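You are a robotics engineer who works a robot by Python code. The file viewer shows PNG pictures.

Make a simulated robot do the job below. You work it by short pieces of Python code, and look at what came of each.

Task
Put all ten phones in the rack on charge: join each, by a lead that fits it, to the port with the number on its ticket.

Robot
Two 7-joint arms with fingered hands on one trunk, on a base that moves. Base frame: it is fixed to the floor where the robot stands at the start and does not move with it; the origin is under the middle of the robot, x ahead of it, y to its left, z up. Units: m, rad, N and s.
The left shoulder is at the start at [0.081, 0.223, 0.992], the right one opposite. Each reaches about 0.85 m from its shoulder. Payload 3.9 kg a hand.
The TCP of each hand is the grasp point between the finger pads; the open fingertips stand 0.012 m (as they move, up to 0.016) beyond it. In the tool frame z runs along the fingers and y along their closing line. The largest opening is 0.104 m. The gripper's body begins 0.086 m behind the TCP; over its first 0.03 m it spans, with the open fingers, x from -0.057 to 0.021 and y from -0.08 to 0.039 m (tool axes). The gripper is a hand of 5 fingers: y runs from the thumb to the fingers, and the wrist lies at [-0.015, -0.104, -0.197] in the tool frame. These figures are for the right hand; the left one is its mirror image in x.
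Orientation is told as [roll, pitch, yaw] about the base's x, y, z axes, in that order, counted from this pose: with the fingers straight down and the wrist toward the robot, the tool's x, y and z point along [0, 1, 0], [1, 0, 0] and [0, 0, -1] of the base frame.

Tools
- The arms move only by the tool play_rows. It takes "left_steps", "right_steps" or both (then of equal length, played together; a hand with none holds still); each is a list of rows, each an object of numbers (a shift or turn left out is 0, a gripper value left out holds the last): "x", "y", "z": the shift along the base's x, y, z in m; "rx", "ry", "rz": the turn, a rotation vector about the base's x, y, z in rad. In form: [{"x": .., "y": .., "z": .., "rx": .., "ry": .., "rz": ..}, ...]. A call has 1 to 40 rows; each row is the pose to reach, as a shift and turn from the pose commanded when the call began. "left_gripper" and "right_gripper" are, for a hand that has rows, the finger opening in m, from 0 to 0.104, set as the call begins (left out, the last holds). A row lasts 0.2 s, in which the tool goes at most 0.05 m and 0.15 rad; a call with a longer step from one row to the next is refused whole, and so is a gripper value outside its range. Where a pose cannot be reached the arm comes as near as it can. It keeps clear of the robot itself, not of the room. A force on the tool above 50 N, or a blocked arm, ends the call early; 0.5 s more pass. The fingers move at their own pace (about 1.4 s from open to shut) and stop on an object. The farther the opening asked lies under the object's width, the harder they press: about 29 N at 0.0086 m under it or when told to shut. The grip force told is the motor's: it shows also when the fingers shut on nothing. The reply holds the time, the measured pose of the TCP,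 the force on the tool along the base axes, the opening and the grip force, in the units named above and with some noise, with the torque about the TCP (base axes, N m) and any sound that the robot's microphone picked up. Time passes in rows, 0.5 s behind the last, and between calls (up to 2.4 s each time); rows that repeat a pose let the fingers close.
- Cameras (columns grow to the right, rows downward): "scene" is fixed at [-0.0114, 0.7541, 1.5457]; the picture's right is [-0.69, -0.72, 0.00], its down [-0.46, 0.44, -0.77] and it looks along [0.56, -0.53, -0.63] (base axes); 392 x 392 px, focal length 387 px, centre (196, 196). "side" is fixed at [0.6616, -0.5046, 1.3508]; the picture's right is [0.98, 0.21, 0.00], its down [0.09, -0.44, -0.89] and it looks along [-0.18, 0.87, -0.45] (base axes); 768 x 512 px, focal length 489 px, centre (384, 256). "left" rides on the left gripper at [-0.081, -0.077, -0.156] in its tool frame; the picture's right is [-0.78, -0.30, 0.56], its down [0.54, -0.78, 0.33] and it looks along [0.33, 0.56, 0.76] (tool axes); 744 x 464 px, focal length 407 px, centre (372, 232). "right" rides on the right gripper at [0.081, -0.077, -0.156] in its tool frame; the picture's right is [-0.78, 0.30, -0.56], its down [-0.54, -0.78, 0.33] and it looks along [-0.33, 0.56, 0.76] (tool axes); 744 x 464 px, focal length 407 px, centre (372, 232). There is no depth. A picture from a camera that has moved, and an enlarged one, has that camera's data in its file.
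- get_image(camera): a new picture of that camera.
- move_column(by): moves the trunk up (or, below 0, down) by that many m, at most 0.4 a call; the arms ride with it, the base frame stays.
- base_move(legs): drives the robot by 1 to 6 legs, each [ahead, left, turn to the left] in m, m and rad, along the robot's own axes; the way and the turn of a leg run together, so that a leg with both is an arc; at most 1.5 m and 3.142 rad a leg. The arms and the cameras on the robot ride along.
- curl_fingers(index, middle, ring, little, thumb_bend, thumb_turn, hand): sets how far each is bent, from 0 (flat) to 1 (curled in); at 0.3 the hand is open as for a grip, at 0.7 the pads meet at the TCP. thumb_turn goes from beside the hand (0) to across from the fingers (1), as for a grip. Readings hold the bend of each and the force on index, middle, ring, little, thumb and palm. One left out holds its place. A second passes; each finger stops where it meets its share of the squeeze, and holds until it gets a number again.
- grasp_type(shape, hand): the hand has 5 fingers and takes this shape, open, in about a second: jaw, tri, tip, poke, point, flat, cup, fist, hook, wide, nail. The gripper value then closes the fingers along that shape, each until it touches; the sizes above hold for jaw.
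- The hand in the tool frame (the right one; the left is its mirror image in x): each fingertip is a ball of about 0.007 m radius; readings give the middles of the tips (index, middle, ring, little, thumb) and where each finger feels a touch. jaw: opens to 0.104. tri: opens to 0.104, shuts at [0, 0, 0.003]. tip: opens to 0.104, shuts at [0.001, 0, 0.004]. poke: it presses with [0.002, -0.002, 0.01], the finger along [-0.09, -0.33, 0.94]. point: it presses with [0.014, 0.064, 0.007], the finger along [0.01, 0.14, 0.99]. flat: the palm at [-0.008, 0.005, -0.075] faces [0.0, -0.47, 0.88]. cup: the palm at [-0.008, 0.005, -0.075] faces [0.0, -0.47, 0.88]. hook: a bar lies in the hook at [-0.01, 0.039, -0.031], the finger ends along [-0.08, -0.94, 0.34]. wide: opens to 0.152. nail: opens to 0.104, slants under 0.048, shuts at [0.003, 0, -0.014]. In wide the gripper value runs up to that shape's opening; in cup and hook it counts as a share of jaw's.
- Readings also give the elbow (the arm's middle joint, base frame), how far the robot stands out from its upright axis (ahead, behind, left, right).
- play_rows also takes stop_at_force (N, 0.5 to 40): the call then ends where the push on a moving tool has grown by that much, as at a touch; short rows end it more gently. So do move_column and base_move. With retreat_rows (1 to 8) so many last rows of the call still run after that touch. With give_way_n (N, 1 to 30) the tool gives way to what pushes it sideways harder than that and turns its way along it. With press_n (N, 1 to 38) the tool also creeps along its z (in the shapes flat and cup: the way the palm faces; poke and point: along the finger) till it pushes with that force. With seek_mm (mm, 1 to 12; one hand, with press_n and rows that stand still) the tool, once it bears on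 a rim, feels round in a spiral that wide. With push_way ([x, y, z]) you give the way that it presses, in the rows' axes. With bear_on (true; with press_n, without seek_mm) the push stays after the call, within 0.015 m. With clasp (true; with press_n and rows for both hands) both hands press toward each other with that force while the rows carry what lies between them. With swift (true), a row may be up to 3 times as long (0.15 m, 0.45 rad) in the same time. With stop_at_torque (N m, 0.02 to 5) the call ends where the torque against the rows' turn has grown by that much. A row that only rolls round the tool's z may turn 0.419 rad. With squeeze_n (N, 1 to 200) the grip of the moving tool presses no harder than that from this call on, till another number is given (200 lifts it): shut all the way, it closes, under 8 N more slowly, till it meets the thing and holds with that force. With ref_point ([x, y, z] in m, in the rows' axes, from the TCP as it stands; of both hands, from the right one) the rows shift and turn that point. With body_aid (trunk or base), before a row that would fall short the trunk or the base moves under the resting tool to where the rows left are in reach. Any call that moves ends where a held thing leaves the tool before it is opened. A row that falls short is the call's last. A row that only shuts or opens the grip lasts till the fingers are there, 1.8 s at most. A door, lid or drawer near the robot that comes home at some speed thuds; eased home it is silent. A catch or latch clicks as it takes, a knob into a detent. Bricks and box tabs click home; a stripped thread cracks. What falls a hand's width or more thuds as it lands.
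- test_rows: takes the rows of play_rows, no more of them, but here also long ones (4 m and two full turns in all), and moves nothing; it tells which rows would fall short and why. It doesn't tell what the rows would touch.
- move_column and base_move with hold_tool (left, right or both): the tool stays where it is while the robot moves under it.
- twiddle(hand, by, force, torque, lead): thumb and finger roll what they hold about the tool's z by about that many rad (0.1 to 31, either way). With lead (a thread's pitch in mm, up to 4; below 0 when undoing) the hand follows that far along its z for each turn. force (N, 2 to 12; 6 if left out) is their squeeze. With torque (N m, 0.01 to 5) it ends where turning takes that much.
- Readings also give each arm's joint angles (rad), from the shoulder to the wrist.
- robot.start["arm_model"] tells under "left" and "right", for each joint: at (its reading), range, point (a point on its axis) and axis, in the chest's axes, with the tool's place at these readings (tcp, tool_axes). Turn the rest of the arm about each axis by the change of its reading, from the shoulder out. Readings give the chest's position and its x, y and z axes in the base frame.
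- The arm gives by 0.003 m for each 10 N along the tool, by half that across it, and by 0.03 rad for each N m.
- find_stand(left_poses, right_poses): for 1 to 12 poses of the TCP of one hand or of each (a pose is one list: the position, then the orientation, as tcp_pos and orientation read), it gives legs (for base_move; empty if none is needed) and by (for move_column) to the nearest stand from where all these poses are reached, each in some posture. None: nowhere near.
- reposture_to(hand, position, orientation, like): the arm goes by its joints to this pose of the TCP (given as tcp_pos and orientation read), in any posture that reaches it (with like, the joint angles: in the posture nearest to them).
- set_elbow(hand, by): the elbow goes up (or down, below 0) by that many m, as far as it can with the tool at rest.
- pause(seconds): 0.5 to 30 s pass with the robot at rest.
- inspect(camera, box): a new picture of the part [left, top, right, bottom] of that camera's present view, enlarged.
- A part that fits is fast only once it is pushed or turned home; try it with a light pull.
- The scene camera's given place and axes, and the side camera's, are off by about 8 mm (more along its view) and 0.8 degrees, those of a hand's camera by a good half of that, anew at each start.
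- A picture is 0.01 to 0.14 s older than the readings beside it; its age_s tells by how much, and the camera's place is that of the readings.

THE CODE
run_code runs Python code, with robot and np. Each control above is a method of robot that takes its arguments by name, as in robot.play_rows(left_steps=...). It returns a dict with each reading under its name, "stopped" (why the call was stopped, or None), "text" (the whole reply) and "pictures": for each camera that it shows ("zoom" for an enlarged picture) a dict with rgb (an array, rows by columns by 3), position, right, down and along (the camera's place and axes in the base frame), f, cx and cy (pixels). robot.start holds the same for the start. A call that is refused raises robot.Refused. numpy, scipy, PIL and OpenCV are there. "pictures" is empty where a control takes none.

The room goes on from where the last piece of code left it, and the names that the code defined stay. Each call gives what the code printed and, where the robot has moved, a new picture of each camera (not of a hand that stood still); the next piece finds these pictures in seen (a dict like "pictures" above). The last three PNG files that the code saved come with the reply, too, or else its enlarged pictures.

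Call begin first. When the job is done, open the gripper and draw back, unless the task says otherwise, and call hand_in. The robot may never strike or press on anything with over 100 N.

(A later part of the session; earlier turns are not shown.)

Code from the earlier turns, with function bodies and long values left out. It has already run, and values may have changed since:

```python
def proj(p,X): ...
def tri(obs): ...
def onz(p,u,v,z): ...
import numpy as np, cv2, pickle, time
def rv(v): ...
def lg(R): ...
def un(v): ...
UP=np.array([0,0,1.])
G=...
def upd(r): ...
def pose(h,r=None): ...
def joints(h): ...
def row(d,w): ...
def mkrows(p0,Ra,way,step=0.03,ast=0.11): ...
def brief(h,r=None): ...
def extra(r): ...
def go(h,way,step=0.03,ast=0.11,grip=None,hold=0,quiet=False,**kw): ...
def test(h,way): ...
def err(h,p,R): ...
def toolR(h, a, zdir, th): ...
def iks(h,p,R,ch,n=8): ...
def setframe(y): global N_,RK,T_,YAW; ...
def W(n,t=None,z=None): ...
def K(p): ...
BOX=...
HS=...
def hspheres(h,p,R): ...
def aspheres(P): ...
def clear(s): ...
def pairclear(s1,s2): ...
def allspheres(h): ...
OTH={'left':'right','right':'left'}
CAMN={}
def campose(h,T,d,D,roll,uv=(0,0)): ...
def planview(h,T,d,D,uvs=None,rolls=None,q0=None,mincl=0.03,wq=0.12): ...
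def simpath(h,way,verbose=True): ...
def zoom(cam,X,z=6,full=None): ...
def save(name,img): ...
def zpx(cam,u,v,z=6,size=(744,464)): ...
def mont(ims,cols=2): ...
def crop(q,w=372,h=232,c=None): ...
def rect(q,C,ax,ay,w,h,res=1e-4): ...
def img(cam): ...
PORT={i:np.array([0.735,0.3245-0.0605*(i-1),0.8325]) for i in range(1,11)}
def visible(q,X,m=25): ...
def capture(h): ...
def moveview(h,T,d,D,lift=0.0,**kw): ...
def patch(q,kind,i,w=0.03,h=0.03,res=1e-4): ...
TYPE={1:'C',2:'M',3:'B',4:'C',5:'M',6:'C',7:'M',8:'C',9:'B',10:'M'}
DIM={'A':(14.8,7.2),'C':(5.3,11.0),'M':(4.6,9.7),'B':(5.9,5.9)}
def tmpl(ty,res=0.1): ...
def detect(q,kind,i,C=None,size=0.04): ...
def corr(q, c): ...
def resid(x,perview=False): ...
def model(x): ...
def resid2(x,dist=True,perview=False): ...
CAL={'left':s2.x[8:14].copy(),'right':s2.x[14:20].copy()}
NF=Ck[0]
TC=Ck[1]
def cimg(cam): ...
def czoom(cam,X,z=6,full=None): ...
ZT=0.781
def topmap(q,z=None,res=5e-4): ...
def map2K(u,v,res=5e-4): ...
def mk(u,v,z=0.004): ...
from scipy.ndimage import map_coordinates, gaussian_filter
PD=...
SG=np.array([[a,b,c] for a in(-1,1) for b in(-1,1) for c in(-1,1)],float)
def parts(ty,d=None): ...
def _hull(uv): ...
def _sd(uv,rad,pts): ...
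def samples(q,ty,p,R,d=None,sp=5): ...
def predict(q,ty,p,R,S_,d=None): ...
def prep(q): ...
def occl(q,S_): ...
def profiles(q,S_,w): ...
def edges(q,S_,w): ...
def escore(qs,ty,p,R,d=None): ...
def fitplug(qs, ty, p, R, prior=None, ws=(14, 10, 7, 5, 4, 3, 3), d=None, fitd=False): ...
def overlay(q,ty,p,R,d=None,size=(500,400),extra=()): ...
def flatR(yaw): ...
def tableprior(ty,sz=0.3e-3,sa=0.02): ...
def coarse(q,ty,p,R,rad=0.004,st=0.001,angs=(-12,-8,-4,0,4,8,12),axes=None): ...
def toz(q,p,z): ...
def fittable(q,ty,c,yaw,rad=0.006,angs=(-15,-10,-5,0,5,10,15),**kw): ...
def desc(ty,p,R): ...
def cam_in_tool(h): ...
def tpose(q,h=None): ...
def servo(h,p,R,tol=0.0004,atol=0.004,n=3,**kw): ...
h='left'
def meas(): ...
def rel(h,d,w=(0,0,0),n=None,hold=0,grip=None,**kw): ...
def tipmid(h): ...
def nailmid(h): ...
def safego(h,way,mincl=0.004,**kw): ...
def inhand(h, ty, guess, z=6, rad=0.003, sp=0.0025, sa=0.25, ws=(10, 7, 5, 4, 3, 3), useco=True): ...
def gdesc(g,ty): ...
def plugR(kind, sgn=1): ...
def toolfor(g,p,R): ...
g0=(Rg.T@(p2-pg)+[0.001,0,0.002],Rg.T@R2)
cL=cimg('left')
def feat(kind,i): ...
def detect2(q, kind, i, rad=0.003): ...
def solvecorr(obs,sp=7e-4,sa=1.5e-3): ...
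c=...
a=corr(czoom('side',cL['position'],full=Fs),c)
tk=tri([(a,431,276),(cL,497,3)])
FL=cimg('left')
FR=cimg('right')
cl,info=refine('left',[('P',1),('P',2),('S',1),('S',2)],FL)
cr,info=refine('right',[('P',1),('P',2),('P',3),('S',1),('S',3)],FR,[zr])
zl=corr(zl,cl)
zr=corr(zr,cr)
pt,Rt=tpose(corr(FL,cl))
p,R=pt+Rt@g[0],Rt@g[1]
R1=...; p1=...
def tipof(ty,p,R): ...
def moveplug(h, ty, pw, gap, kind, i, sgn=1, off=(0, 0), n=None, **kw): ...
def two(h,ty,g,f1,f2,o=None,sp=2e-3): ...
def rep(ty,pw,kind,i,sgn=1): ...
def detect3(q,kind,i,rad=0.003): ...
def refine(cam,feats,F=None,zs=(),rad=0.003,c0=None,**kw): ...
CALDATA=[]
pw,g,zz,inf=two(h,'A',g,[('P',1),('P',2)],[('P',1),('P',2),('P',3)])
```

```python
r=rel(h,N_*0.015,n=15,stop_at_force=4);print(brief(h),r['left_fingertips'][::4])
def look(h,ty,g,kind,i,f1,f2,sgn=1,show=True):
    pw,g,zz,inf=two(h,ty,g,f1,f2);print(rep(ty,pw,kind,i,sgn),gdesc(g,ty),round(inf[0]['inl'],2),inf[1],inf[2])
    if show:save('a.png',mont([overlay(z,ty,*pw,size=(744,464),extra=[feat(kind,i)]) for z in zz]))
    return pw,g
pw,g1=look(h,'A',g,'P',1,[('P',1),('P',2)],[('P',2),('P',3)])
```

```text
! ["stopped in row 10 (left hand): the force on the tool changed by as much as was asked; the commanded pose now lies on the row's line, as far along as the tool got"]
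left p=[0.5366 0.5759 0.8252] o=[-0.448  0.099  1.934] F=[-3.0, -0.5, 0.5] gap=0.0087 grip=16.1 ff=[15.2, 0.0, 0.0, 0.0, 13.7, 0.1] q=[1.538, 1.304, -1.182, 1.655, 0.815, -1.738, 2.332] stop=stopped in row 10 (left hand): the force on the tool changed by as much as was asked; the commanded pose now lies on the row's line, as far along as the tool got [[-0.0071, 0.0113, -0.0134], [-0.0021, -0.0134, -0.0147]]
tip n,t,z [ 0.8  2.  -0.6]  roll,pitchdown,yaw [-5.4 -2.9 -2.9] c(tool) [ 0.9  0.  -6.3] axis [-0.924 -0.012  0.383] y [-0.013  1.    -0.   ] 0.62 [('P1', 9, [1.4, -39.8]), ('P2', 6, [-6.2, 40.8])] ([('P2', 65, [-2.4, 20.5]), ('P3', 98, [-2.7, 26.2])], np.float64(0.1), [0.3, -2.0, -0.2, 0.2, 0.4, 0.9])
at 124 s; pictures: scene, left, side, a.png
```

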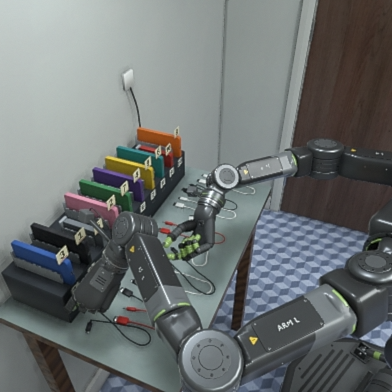

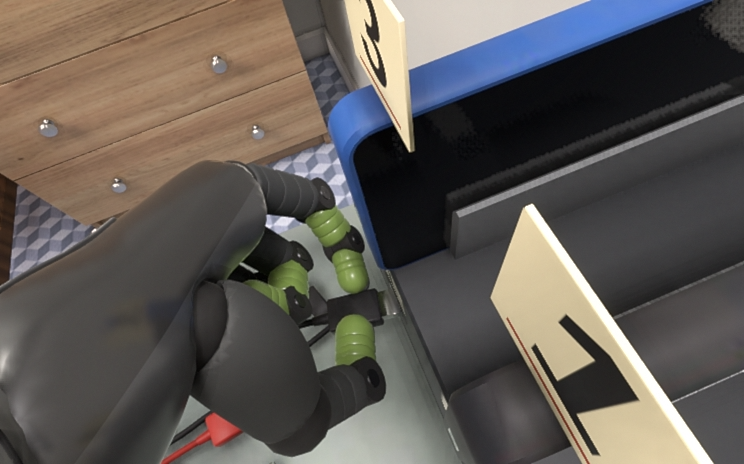

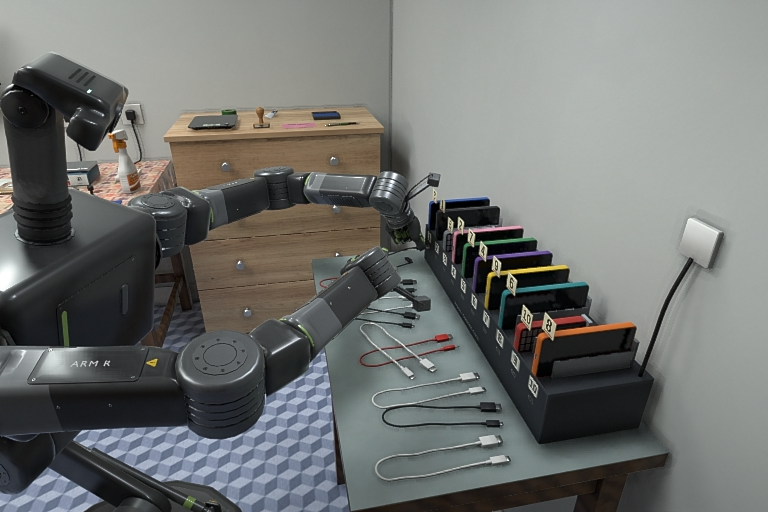

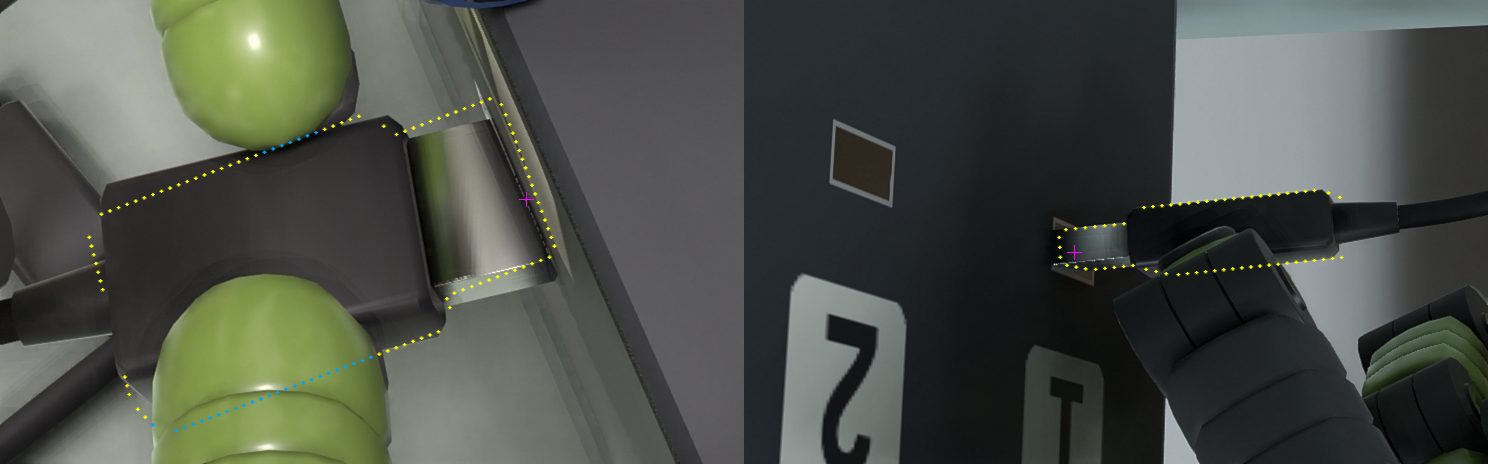

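```python
r=rel(h,-N_*0.012,n=4,hold=2);print(brief(h),r['left_fingertips'][::4],r.get('left_touch'))
a=czoom(h,feat('P',1)-N_*0.025)
r=rel(h,[0,0,0],n=1,hold=4,squeeze_n=8);print(brief(h),r['left_fingertips'][::4],r.get('left_touch'))
b=czoom(h,feat('P',1)-N_*0.025)
g2,zq,pw,inf=inhand(h,'A',g);print(gdesc(g2,'A'))
pw,g1=look(h,'A',g2,'P',1,[('P',1),('P',2)],[('P',2),('P',3)])
save('b.png',mont([a,b]))
```

```text
left p=[0.5257 0.5695 0.8232] o=[-0.448  0.099  1.932] F=[-0.43, 0.38, -0.65] gap=0.0093 grip=7.0 ff=[6.8, 0.0, 0.0, 0.1, 6.7, 0.0] q=[1.524, 1.33, -1.178, 1.705, 0.826, -1.747, 2.358] stop=None [[-0.0026, 0.0127, -0.0127], [-0.0037, -0.0135, -0.0152]] [[-0.0028, 0.0071, -0.0074], None, None, None, [-0.001, -0.0091, -0.0074]]
left p=[0.5257 0.5695 0.8232] o=[-0.446  0.1    1.931] F=[0.13, -0.11, -0.14] gap=0.0098 grip=4.0 ff=[4.8, 0.1, 0.0, 0.1, 4.6, 0.1] q=[1.525, 1.33, -1.178, 1.705, 0.826, -1.747, 2.358] stop=None [[-0.0026, 0.0127, -0.0127], [-0.0036, -0.0142, -0.0148]] [[-0.0003, 0.0065, -0.0066], None, None, None, [-0.0002, -0.0092, -0.0073]]
c(tool) [ 1.5 -0.4 -6. ] axis [-0.935  0.103  0.339] y [ 0.102  0.995 -0.021]
tip n,t,z [-10.2   1.   -3. ]  roll,pitchdown,yaw [-12.2  -3.2   4. ] c(tool) [ 1.4 -0.4 -6.2] axis [-0.921  0.113  0.373] y [0.145 0.988 0.06 ] 0.79 ([('P1', 45, [0.3, -13.9]), ('P2', 35, [-0.4, -13.3])], np.float64(0.1), [0.1, 0.9, 0.5, -1.1, -0.7, -1.6]) ([('P2', 83, [-2.0, 20.6]), ('P3', 94, [-2.1, 26.4])], np.float64(0.1), [0.2, -2.0, -0.2, 0.3, 0.4, 0.9])
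at 127 s; pictures: scene, left, side, a.png, b.png
```

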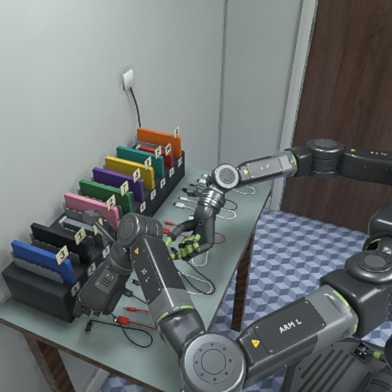

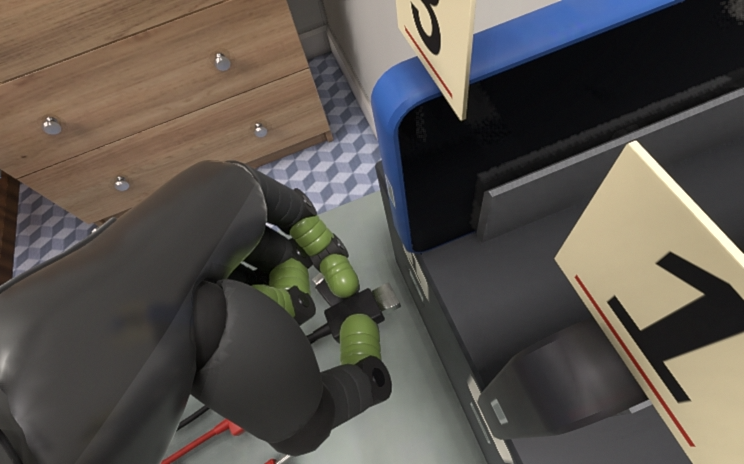

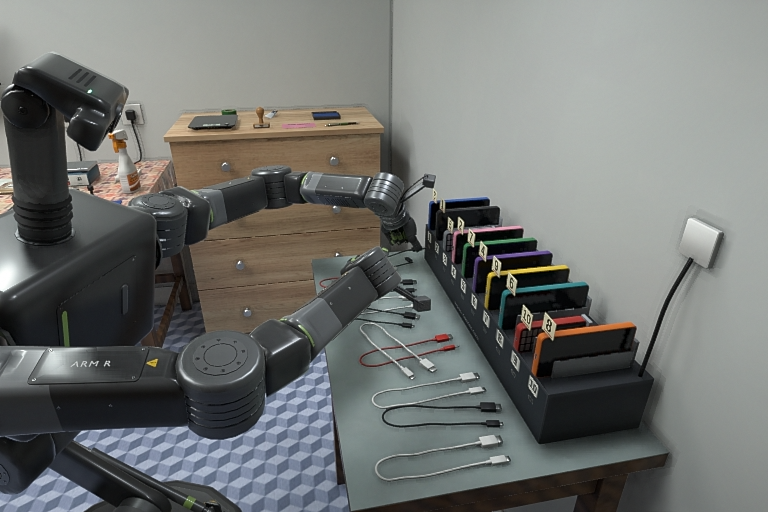

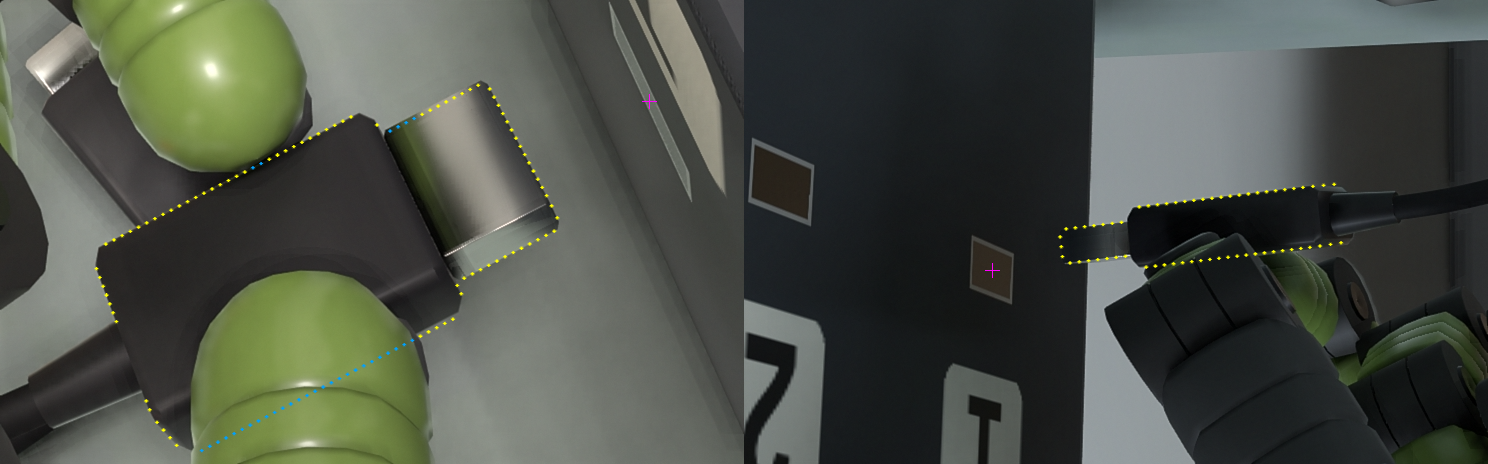

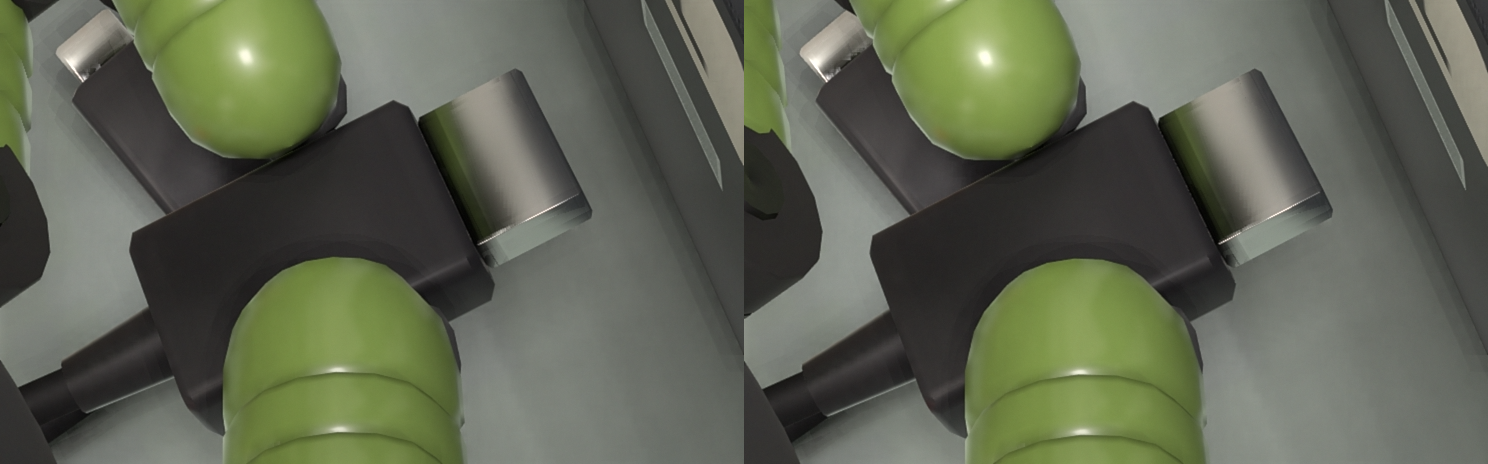

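```python
lib4=r'''
_samples0=samples if '_samples0' not in globals() else _samples0
_predict0=predict if '_predict0' not in globals() else _predict0
def samples(q,ty,p,R,d=None,sp=5):
    S_=_samples0(q,ty,p,R,d,sp)
    if ty=='B':return S_
    PP=parts(ty,d);V,r=PP[1];v=R.T@(q['position']-p);v=un(v);sy,sz=np.sign(v[1]),np.sign(v[2]);ex=[]
    z=(p-q['position'])@q['along'];dd=np.array(PD[ty] if d is None else d)*1e-3
    if abs(v[1])*dd[5]*q['f']/z>7 and abs(v[2])*dd[4]*q['f']/z>7:
        i=[k for k in range(8) if (SG[k]==[-1,sy,sz]).all()][0];j=[k for k in range(8) if (SG[k]==[1,sy,sz]).all()][0]
        off=np.array([0,sy,sz])*r*0.75;a,b=proj(q,(V[[i,j]]+off)@R.T+p);e=un(b-a);L=np.linalg.norm(b-a);m=max(1,int(L/sp))
        for s in (np.arange(m)+.5)/m:
            if s*(dd[3]+0.002)>0.0025:ex.append((2,i,j,s,e[1],-e[0],*(a+s*(b-a))))
        if ex:
            ex=np.array(ex)
            if v[0]<0.1:
                X=PP[0][0]@R.T+p;ex=ex[_sd(proj(q,X),PP[0][1]*q['f']/z,ex[:,6:8])>2]
            S_=np.vstack([S_,ex])
    return S_
def predict(q,ty,p,R,S_,d=None):
    o=_predict0(q,ty,p,R,S_,d);m=S_[:,0]==2
    if m.any():
        V,r=parts(ty,d)[1];s=S_[m];i=s[:,1].astype(int);j=s[:,2].astype(int)
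        X=(V[i]*(1-s[:,3:4])+V[j]*s[:,3:4]+SG[i]*[0,1,1]*r*0.75)@R.T+p;o[m]=(proj(q,X)*s[:,4:6]).sum(1)
    return o
'''
open('lib4.py','w').write(lib4);exec(lib4)
g3,zq,pw,inf=inhand(h,'A',g1,useco=False);print('single',gdesc(g3,'A'))
pw,g=look(h,'A',g1,'P',1,[('P',1),('P',2)],[('P',2),('P',3)],show=False)
moveplug(h,'A',pw,0.012,'P',1)
pw,g=look(h,'A',g,'P',1,[('P',1),('P',2)],[('P',2),('P',3)])
```

```text
single c(tool) [ 1.4 -0.4 -6.1] axis [-0.932  0.106  0.347] y [0.118 0.993 0.012]
tip n,t,z [-10.2   1.1  -3. ]  roll,pitchdown,yaw [-12.5  -3.2   4. ] c(tool) [ 1.4 -0.4 -6.1] axis [-0.921  0.113  0.373] y [0.147 0.987 0.063] 0.79 ([('P1', 45, [0.3, -13.9]), ('P2', 35, [-0.4, -13.3])], np.float64(0.1), [0.1, 0.9, 0.5, -1.1, -0.7, -1.6]) ([('P2', 82, [-2.0, 20.6]), ('P3', 100, [-2.1, 26.4])], np.float64(0.1), [0.2, -2.0, -0.2, 0.3, 0.4, 0.9])
tip n,t,z [-12.1   0.    1.4]  roll,pitchdown,yaw [ 3.6 -2.  -1.5] c(tool) [ 2.  -0.2 -5.5] axis [-0.935  0.085  0.345] y [0.095 0.995 0.013] 0.8 ([('P1', 34, [14.1, -12.7]), ('P2', 35, [15.2, -18.9])], np.float64(0.0), [-1.0, 0.8, -0.6, -0.7, -0.9, -0.0]) ([('P2', 16, [-23.7, 14.6]), ('P3', 28, [-28.1, 20.0])], np.float64(0.0), [1.2, -1.3, 0.9, 1.1, 1.7, 0.9])
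at 128 s; pictures: scene, left, side, a.png
```

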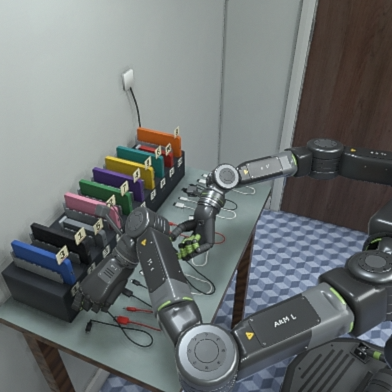

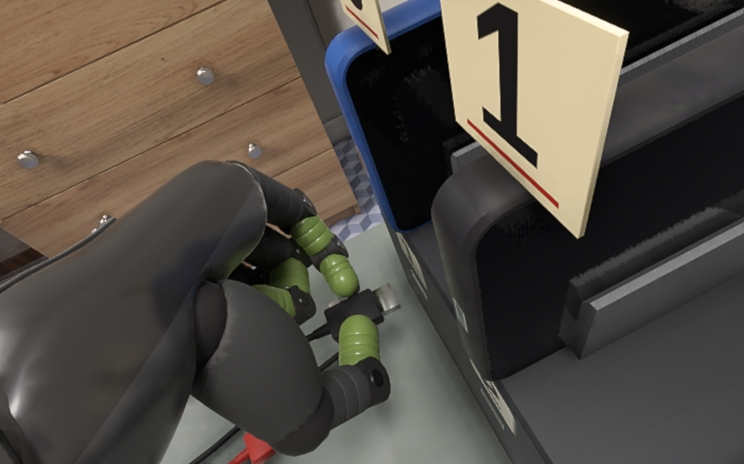

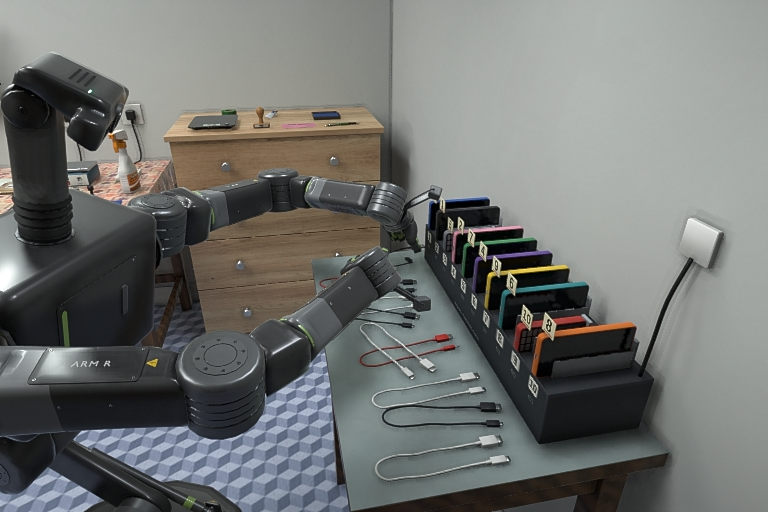

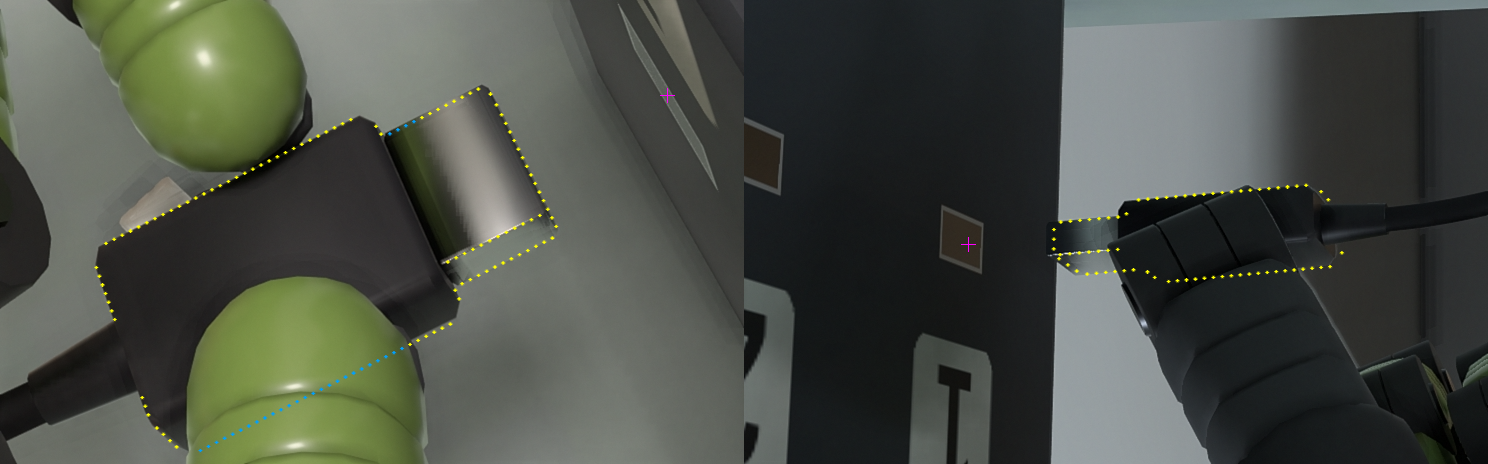

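```python
def two(h,ty,g,f1,f2,o=None,sp=2e-3):
    o=o or OTH[h];F1=cimg(h);F2=cimg(o);pt,Rt=tpose(F1);p,R=pt+Rt@g[0],Rt@g[1]
    z1=czoom(h,p-R[:,0]*0.004,full=F1);z2=czoom(o,p+R[:,0]*0.004,full=F2)
    c1,i1=refine(h,f1,F1,[z1],rad=0.005);c2,i2=refine(o,f2,F2,[z2],rad=0.007) if f2 else (np.zeros(6),None)
    z1=corr(z1,c1);z2=corr(z2,c2);pt,Rt=tpose(corr(F1,c1));p,R=pt+Rt@g[0],Rt@g[1]
    p1,R1,inf=fitplug([z1,z2],ty,p,R,lambda a,b:np.r_[(a-p)/sp,lg(b@R.T)/0.1],ws=(12,8,5,4,3,3));G.tp=(pt,Rt)
    return (p1,R1),(Rt.T@(p1-pt),Rt.T@R1),(z1,z2),(inf,i1,i2)
pw,g=look(h,'A',g,'P',1,[('P',1),('P',2)],[('P',1),('P',2),('P',3)],show=False)
pT,RT=toolfor(g,feat('P',1),plugR('P'));print('clear at home',np.round(clear(hspheres(h,pT,RT))*1000))
moveplug(h,'A',pw,0.012,'P',1)
for k in range(3):
    rel(h,N_*0.003,n=3,hold=0)
    pw,g=look(h,'A',g,'P',1,[('P',1),('P',2)],[('P',2),('P',3)]);print(G.r['left_joint angles'])
```

```text
tip n,t,z [-12.1  -0.4   2. ]  roll,pitchdown,yaw [ 2.7 -1.7 -1.5] c(tool) [ 1.6 -0.6 -6.1] axis [-0.933  0.086  0.349] y [0.102 0.994 0.028] 0.81 ([('P1', 35, [14.0, -13.0]), ('P2', 34, [15.2, -18.9])], np.float64(0.0), [-1.0, 0.8, -0.6, -0.7, -1.0, -0.1]) ([('P1', 31, [-24.2, 10.3]), ('P2', 57, [-29.5, 12.2]), ('P3', 91, [-39.1, 15.0])], np.float64(0.2), [1.7, -1.3, 1.2, -0.6, 1.9, 0.7])
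clear at home [-2.  1. 14. 32. 50.  0.  7.  9. 24. 10. 40. 56.  9.]
tip n,t,z [-9.3  2.8 -4.8]  roll,pitchdown,yaw [ 0.6  0.8 -2.2] c(tool) [ 1.7 -0.3 -5.9] axis [-0.935  0.084  0.344] y [0.097 0.995 0.02 ] 0.79 ([('P1', 31, [-9.4, -18.3]), ('P2', 14, [32.5, -16.5])], np.float64(0.3), [0.9, 1.4, 4.3, 1.0, 6.6, 39.0]) ([('P2', 71, [-29.4, 11.8]), ('P3', 100, [-39.0, 14.7])], np.float64(0.1), [1.8, -1.3, 1.3, -0.7, 1.5, 0.7])
[1.55, 1.257, -1.208, 1.67, 0.716, -1.868, 2.222]
tip n,t,z [-6.3  1.7  1.1]  roll,pitchdown,yaw [ 0.6 -1.4 -0.9] c(tool) [ 2.1 -0.  -5.3] axis [-0.942  0.074  0.326] y [0.087 0.996 0.025] 0.8 [] ([('P2', 80, [-29.5, 11.8]), ('P3', 96, [-39.2, 14.7])], np.float64(0.1), [1.8, -1.3, 1.3, -0.7, 1.5, 0.7])
[1.553, 1.248, -1.206, 1.655, 0.712, -1.866, 2.213]
tip n,t,z [-3.9  0.9  0.4]  roll,pitchdown,yaw [ 0.  -0.8 -0.5] c(tool) [ 1.3 -0.7 -6.4] axis [-0.938  0.081  0.336] y [0.098 0.995 0.032] 0.79 [] ([('P2', 94, [-29.6, 11.6]), ('P3', 104, [-39.3, 14.3])], np.float64(0.1), [1.8, -1.2, 1.3, -0.5, 1.6, 0.7])
[1.553, 1.243, -1.206, 1.644, 0.709, -1.862, 2.208]
at 132 s; pictures: scene, left, side, a.png
```

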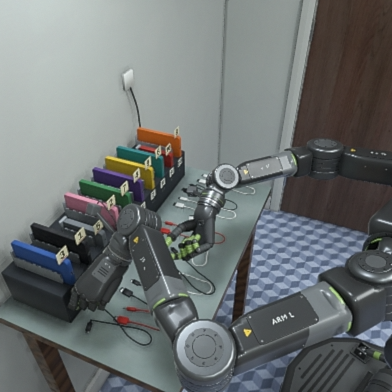

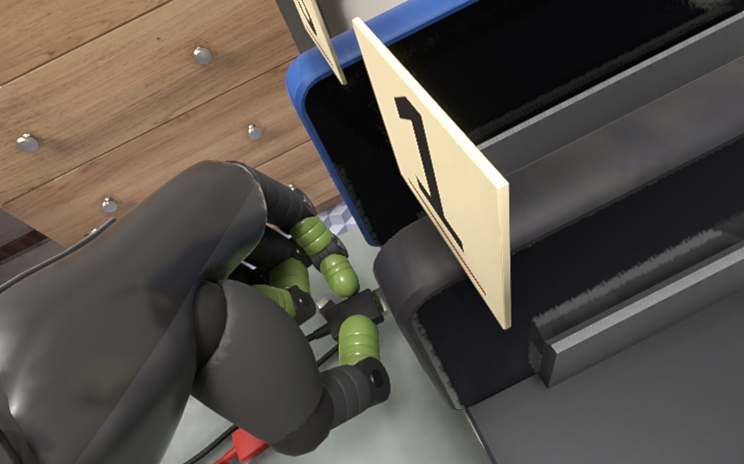

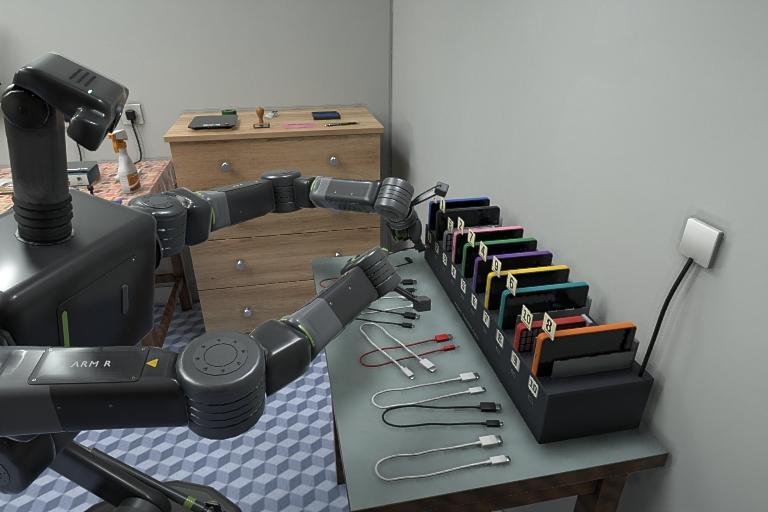

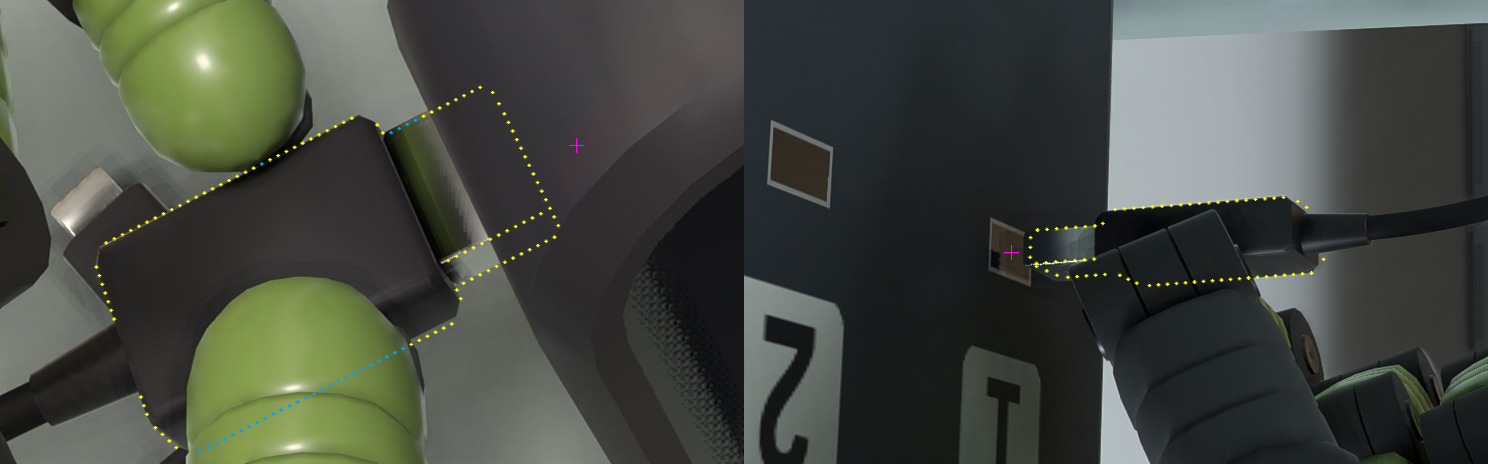

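```python
r=rel(h,[0,0,0],n=1,hold=2,press_n=4,seek_mm=2.5,push_way=N_.tolist());print(brief(h),r['left_fingertips'][::4],r['time_s'])
FR=cimg('right');z=czoom('right',feat('P',1)-N_*0.01,full=FR);zl=czoom('left',feat('P',1)-N_*0.015)
save('a.png',mont([zl,z]))
```

```text
! ['the left tool went since the first touch: [0.0076, 0.0046, 0.0002]', 'stopped in row 3 (left hand): the held thing left the tool; the commanded pose is now the measured one']
left p=[0.5462 0.5805 0.8281] o=[-0.354 -0.065  1.889] F=[-1.11, -0.47, -0.29] gap=0.0054 grip=4.9 ff=[3.2, 0.0, 0.1, 0.0, 0.1, 0.1] q=[1.56, 1.204, -1.199, 1.564, 0.686, -1.84, 2.171] stop=stopped in row 3 (left hand): the held thing left the tool; the commanded pose is now the measured one [[-0.0038, 0.0067, -0.015], [-0.003, -0.0103, -0.0163]] 137.4
at 137 s; pictures: scene, left, side, a.png
```

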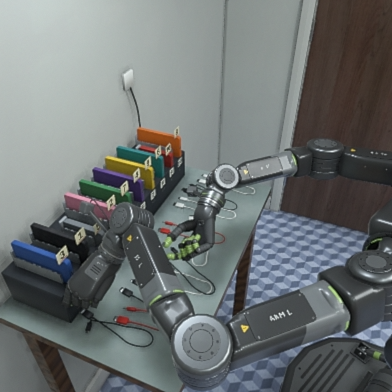

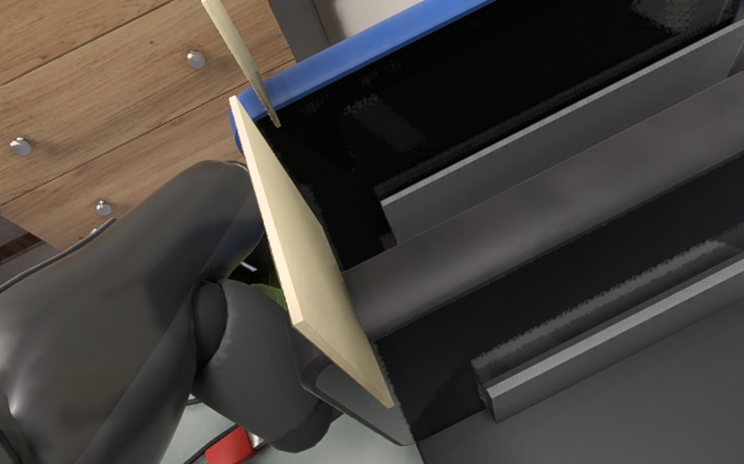

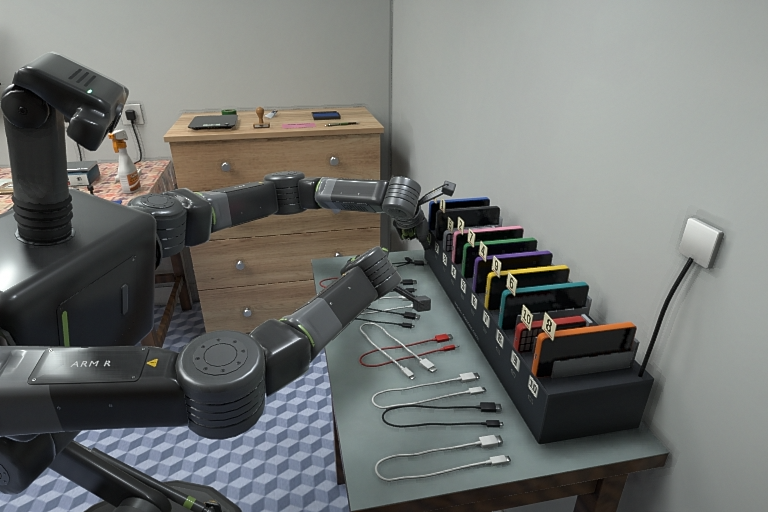

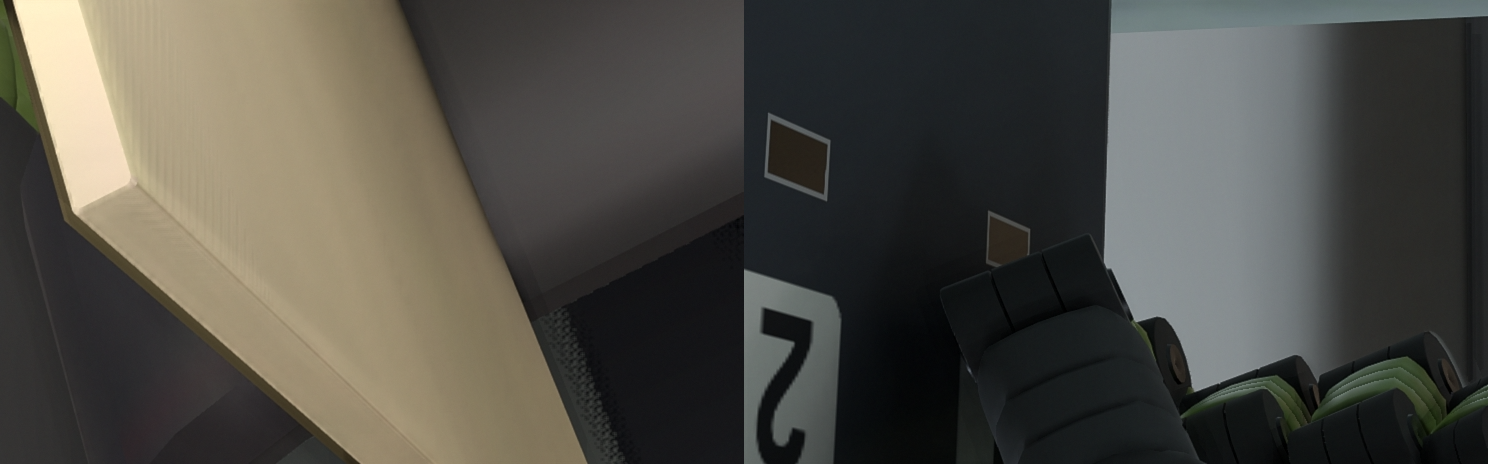

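```python
r=rel(h,-N_*0.06+UP*0.01,n=4)
p0,Ra=pose(h);Rg=toolR(h,N_,-UP,35)
r=safego(h,[(W(0.64,0.33,0.90),Rg)],grip=0.024,hold=1);print(brief(h))
L=cimg('left')
save('a.png',topmap(L)[:,:800])
```

```text
left p=[0.4571 0.5549 0.8998] o=[-0.61   0.001  1.977] F=[0.0, -0.5, 1.0] gap=0.0241 grip=0.0 ff=[0.0, 0.1, 0.1, 0.0, 0.1, 0.0] q=[1.534, 1.504, -1.066, 2.063, 0.778, -1.943, 2.484] stop=None
at 140 s; pictures: scene, left, side, a.png
```

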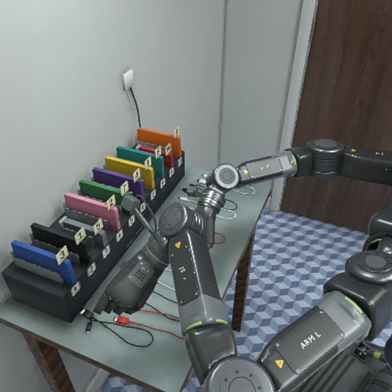

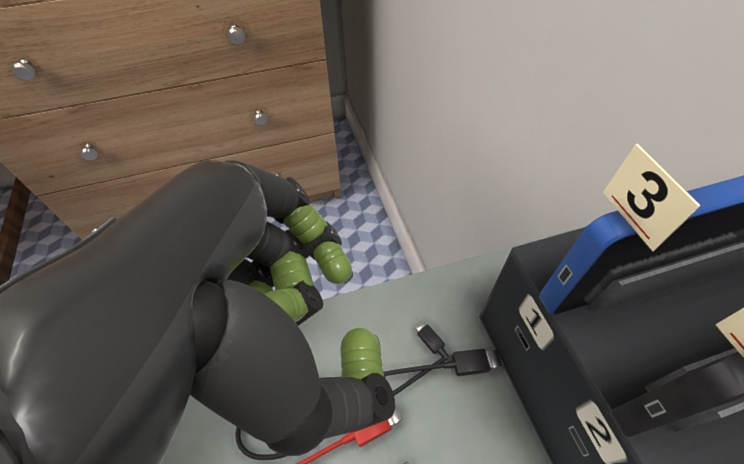

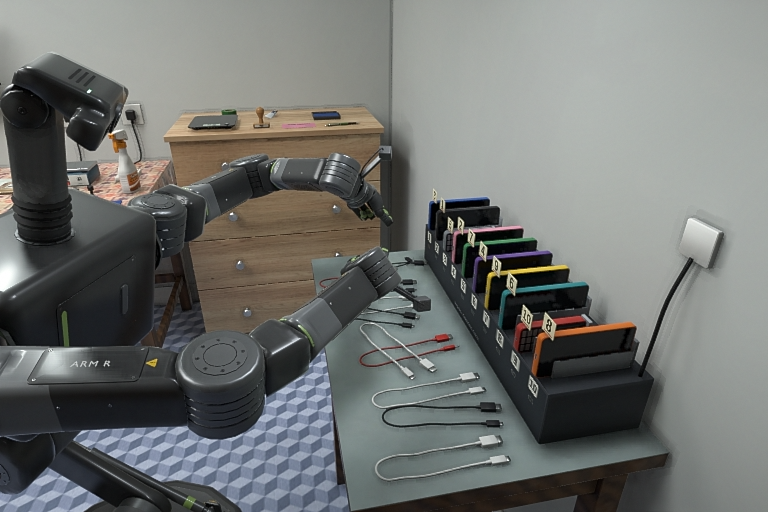

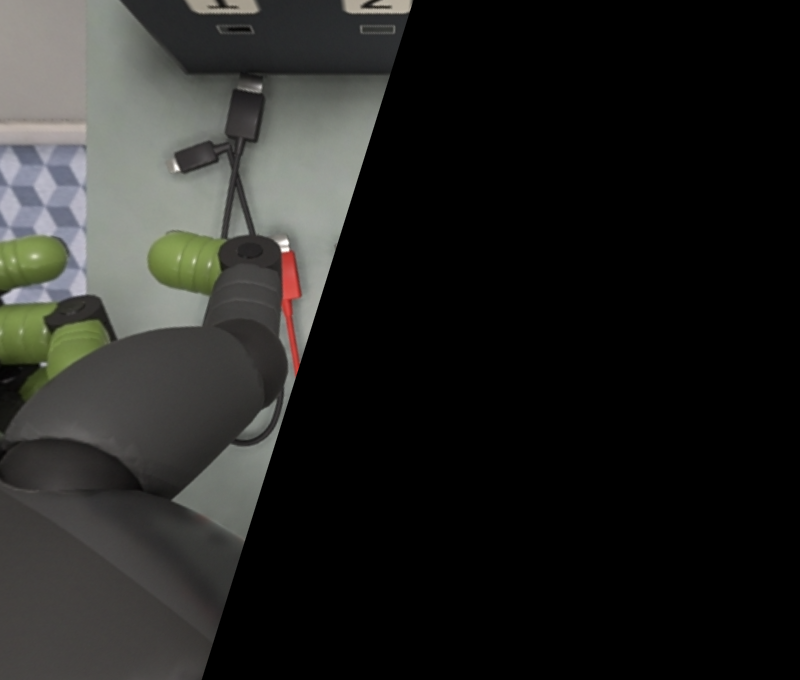

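```python
p0,Ra=pose('right');r=safego('right',[(p0+W(-0.03,-0.08,0.12),Ra)])
moveview('left',W(0.62,0.30,ZT),W(0.3,-0.1,-1),0.36)
L=cimg('left');save('a.png',topmap(L)[:,:900])
z=czoom('left',mk(225,140),full=L,z=5);save('b.png',z['rgb'])
```

```text
left view (-20, (180, 20)) [ 0.2  0.  -1.1] None
at 144 s; pictures: scene, right, left, side, a.png, b.png
```

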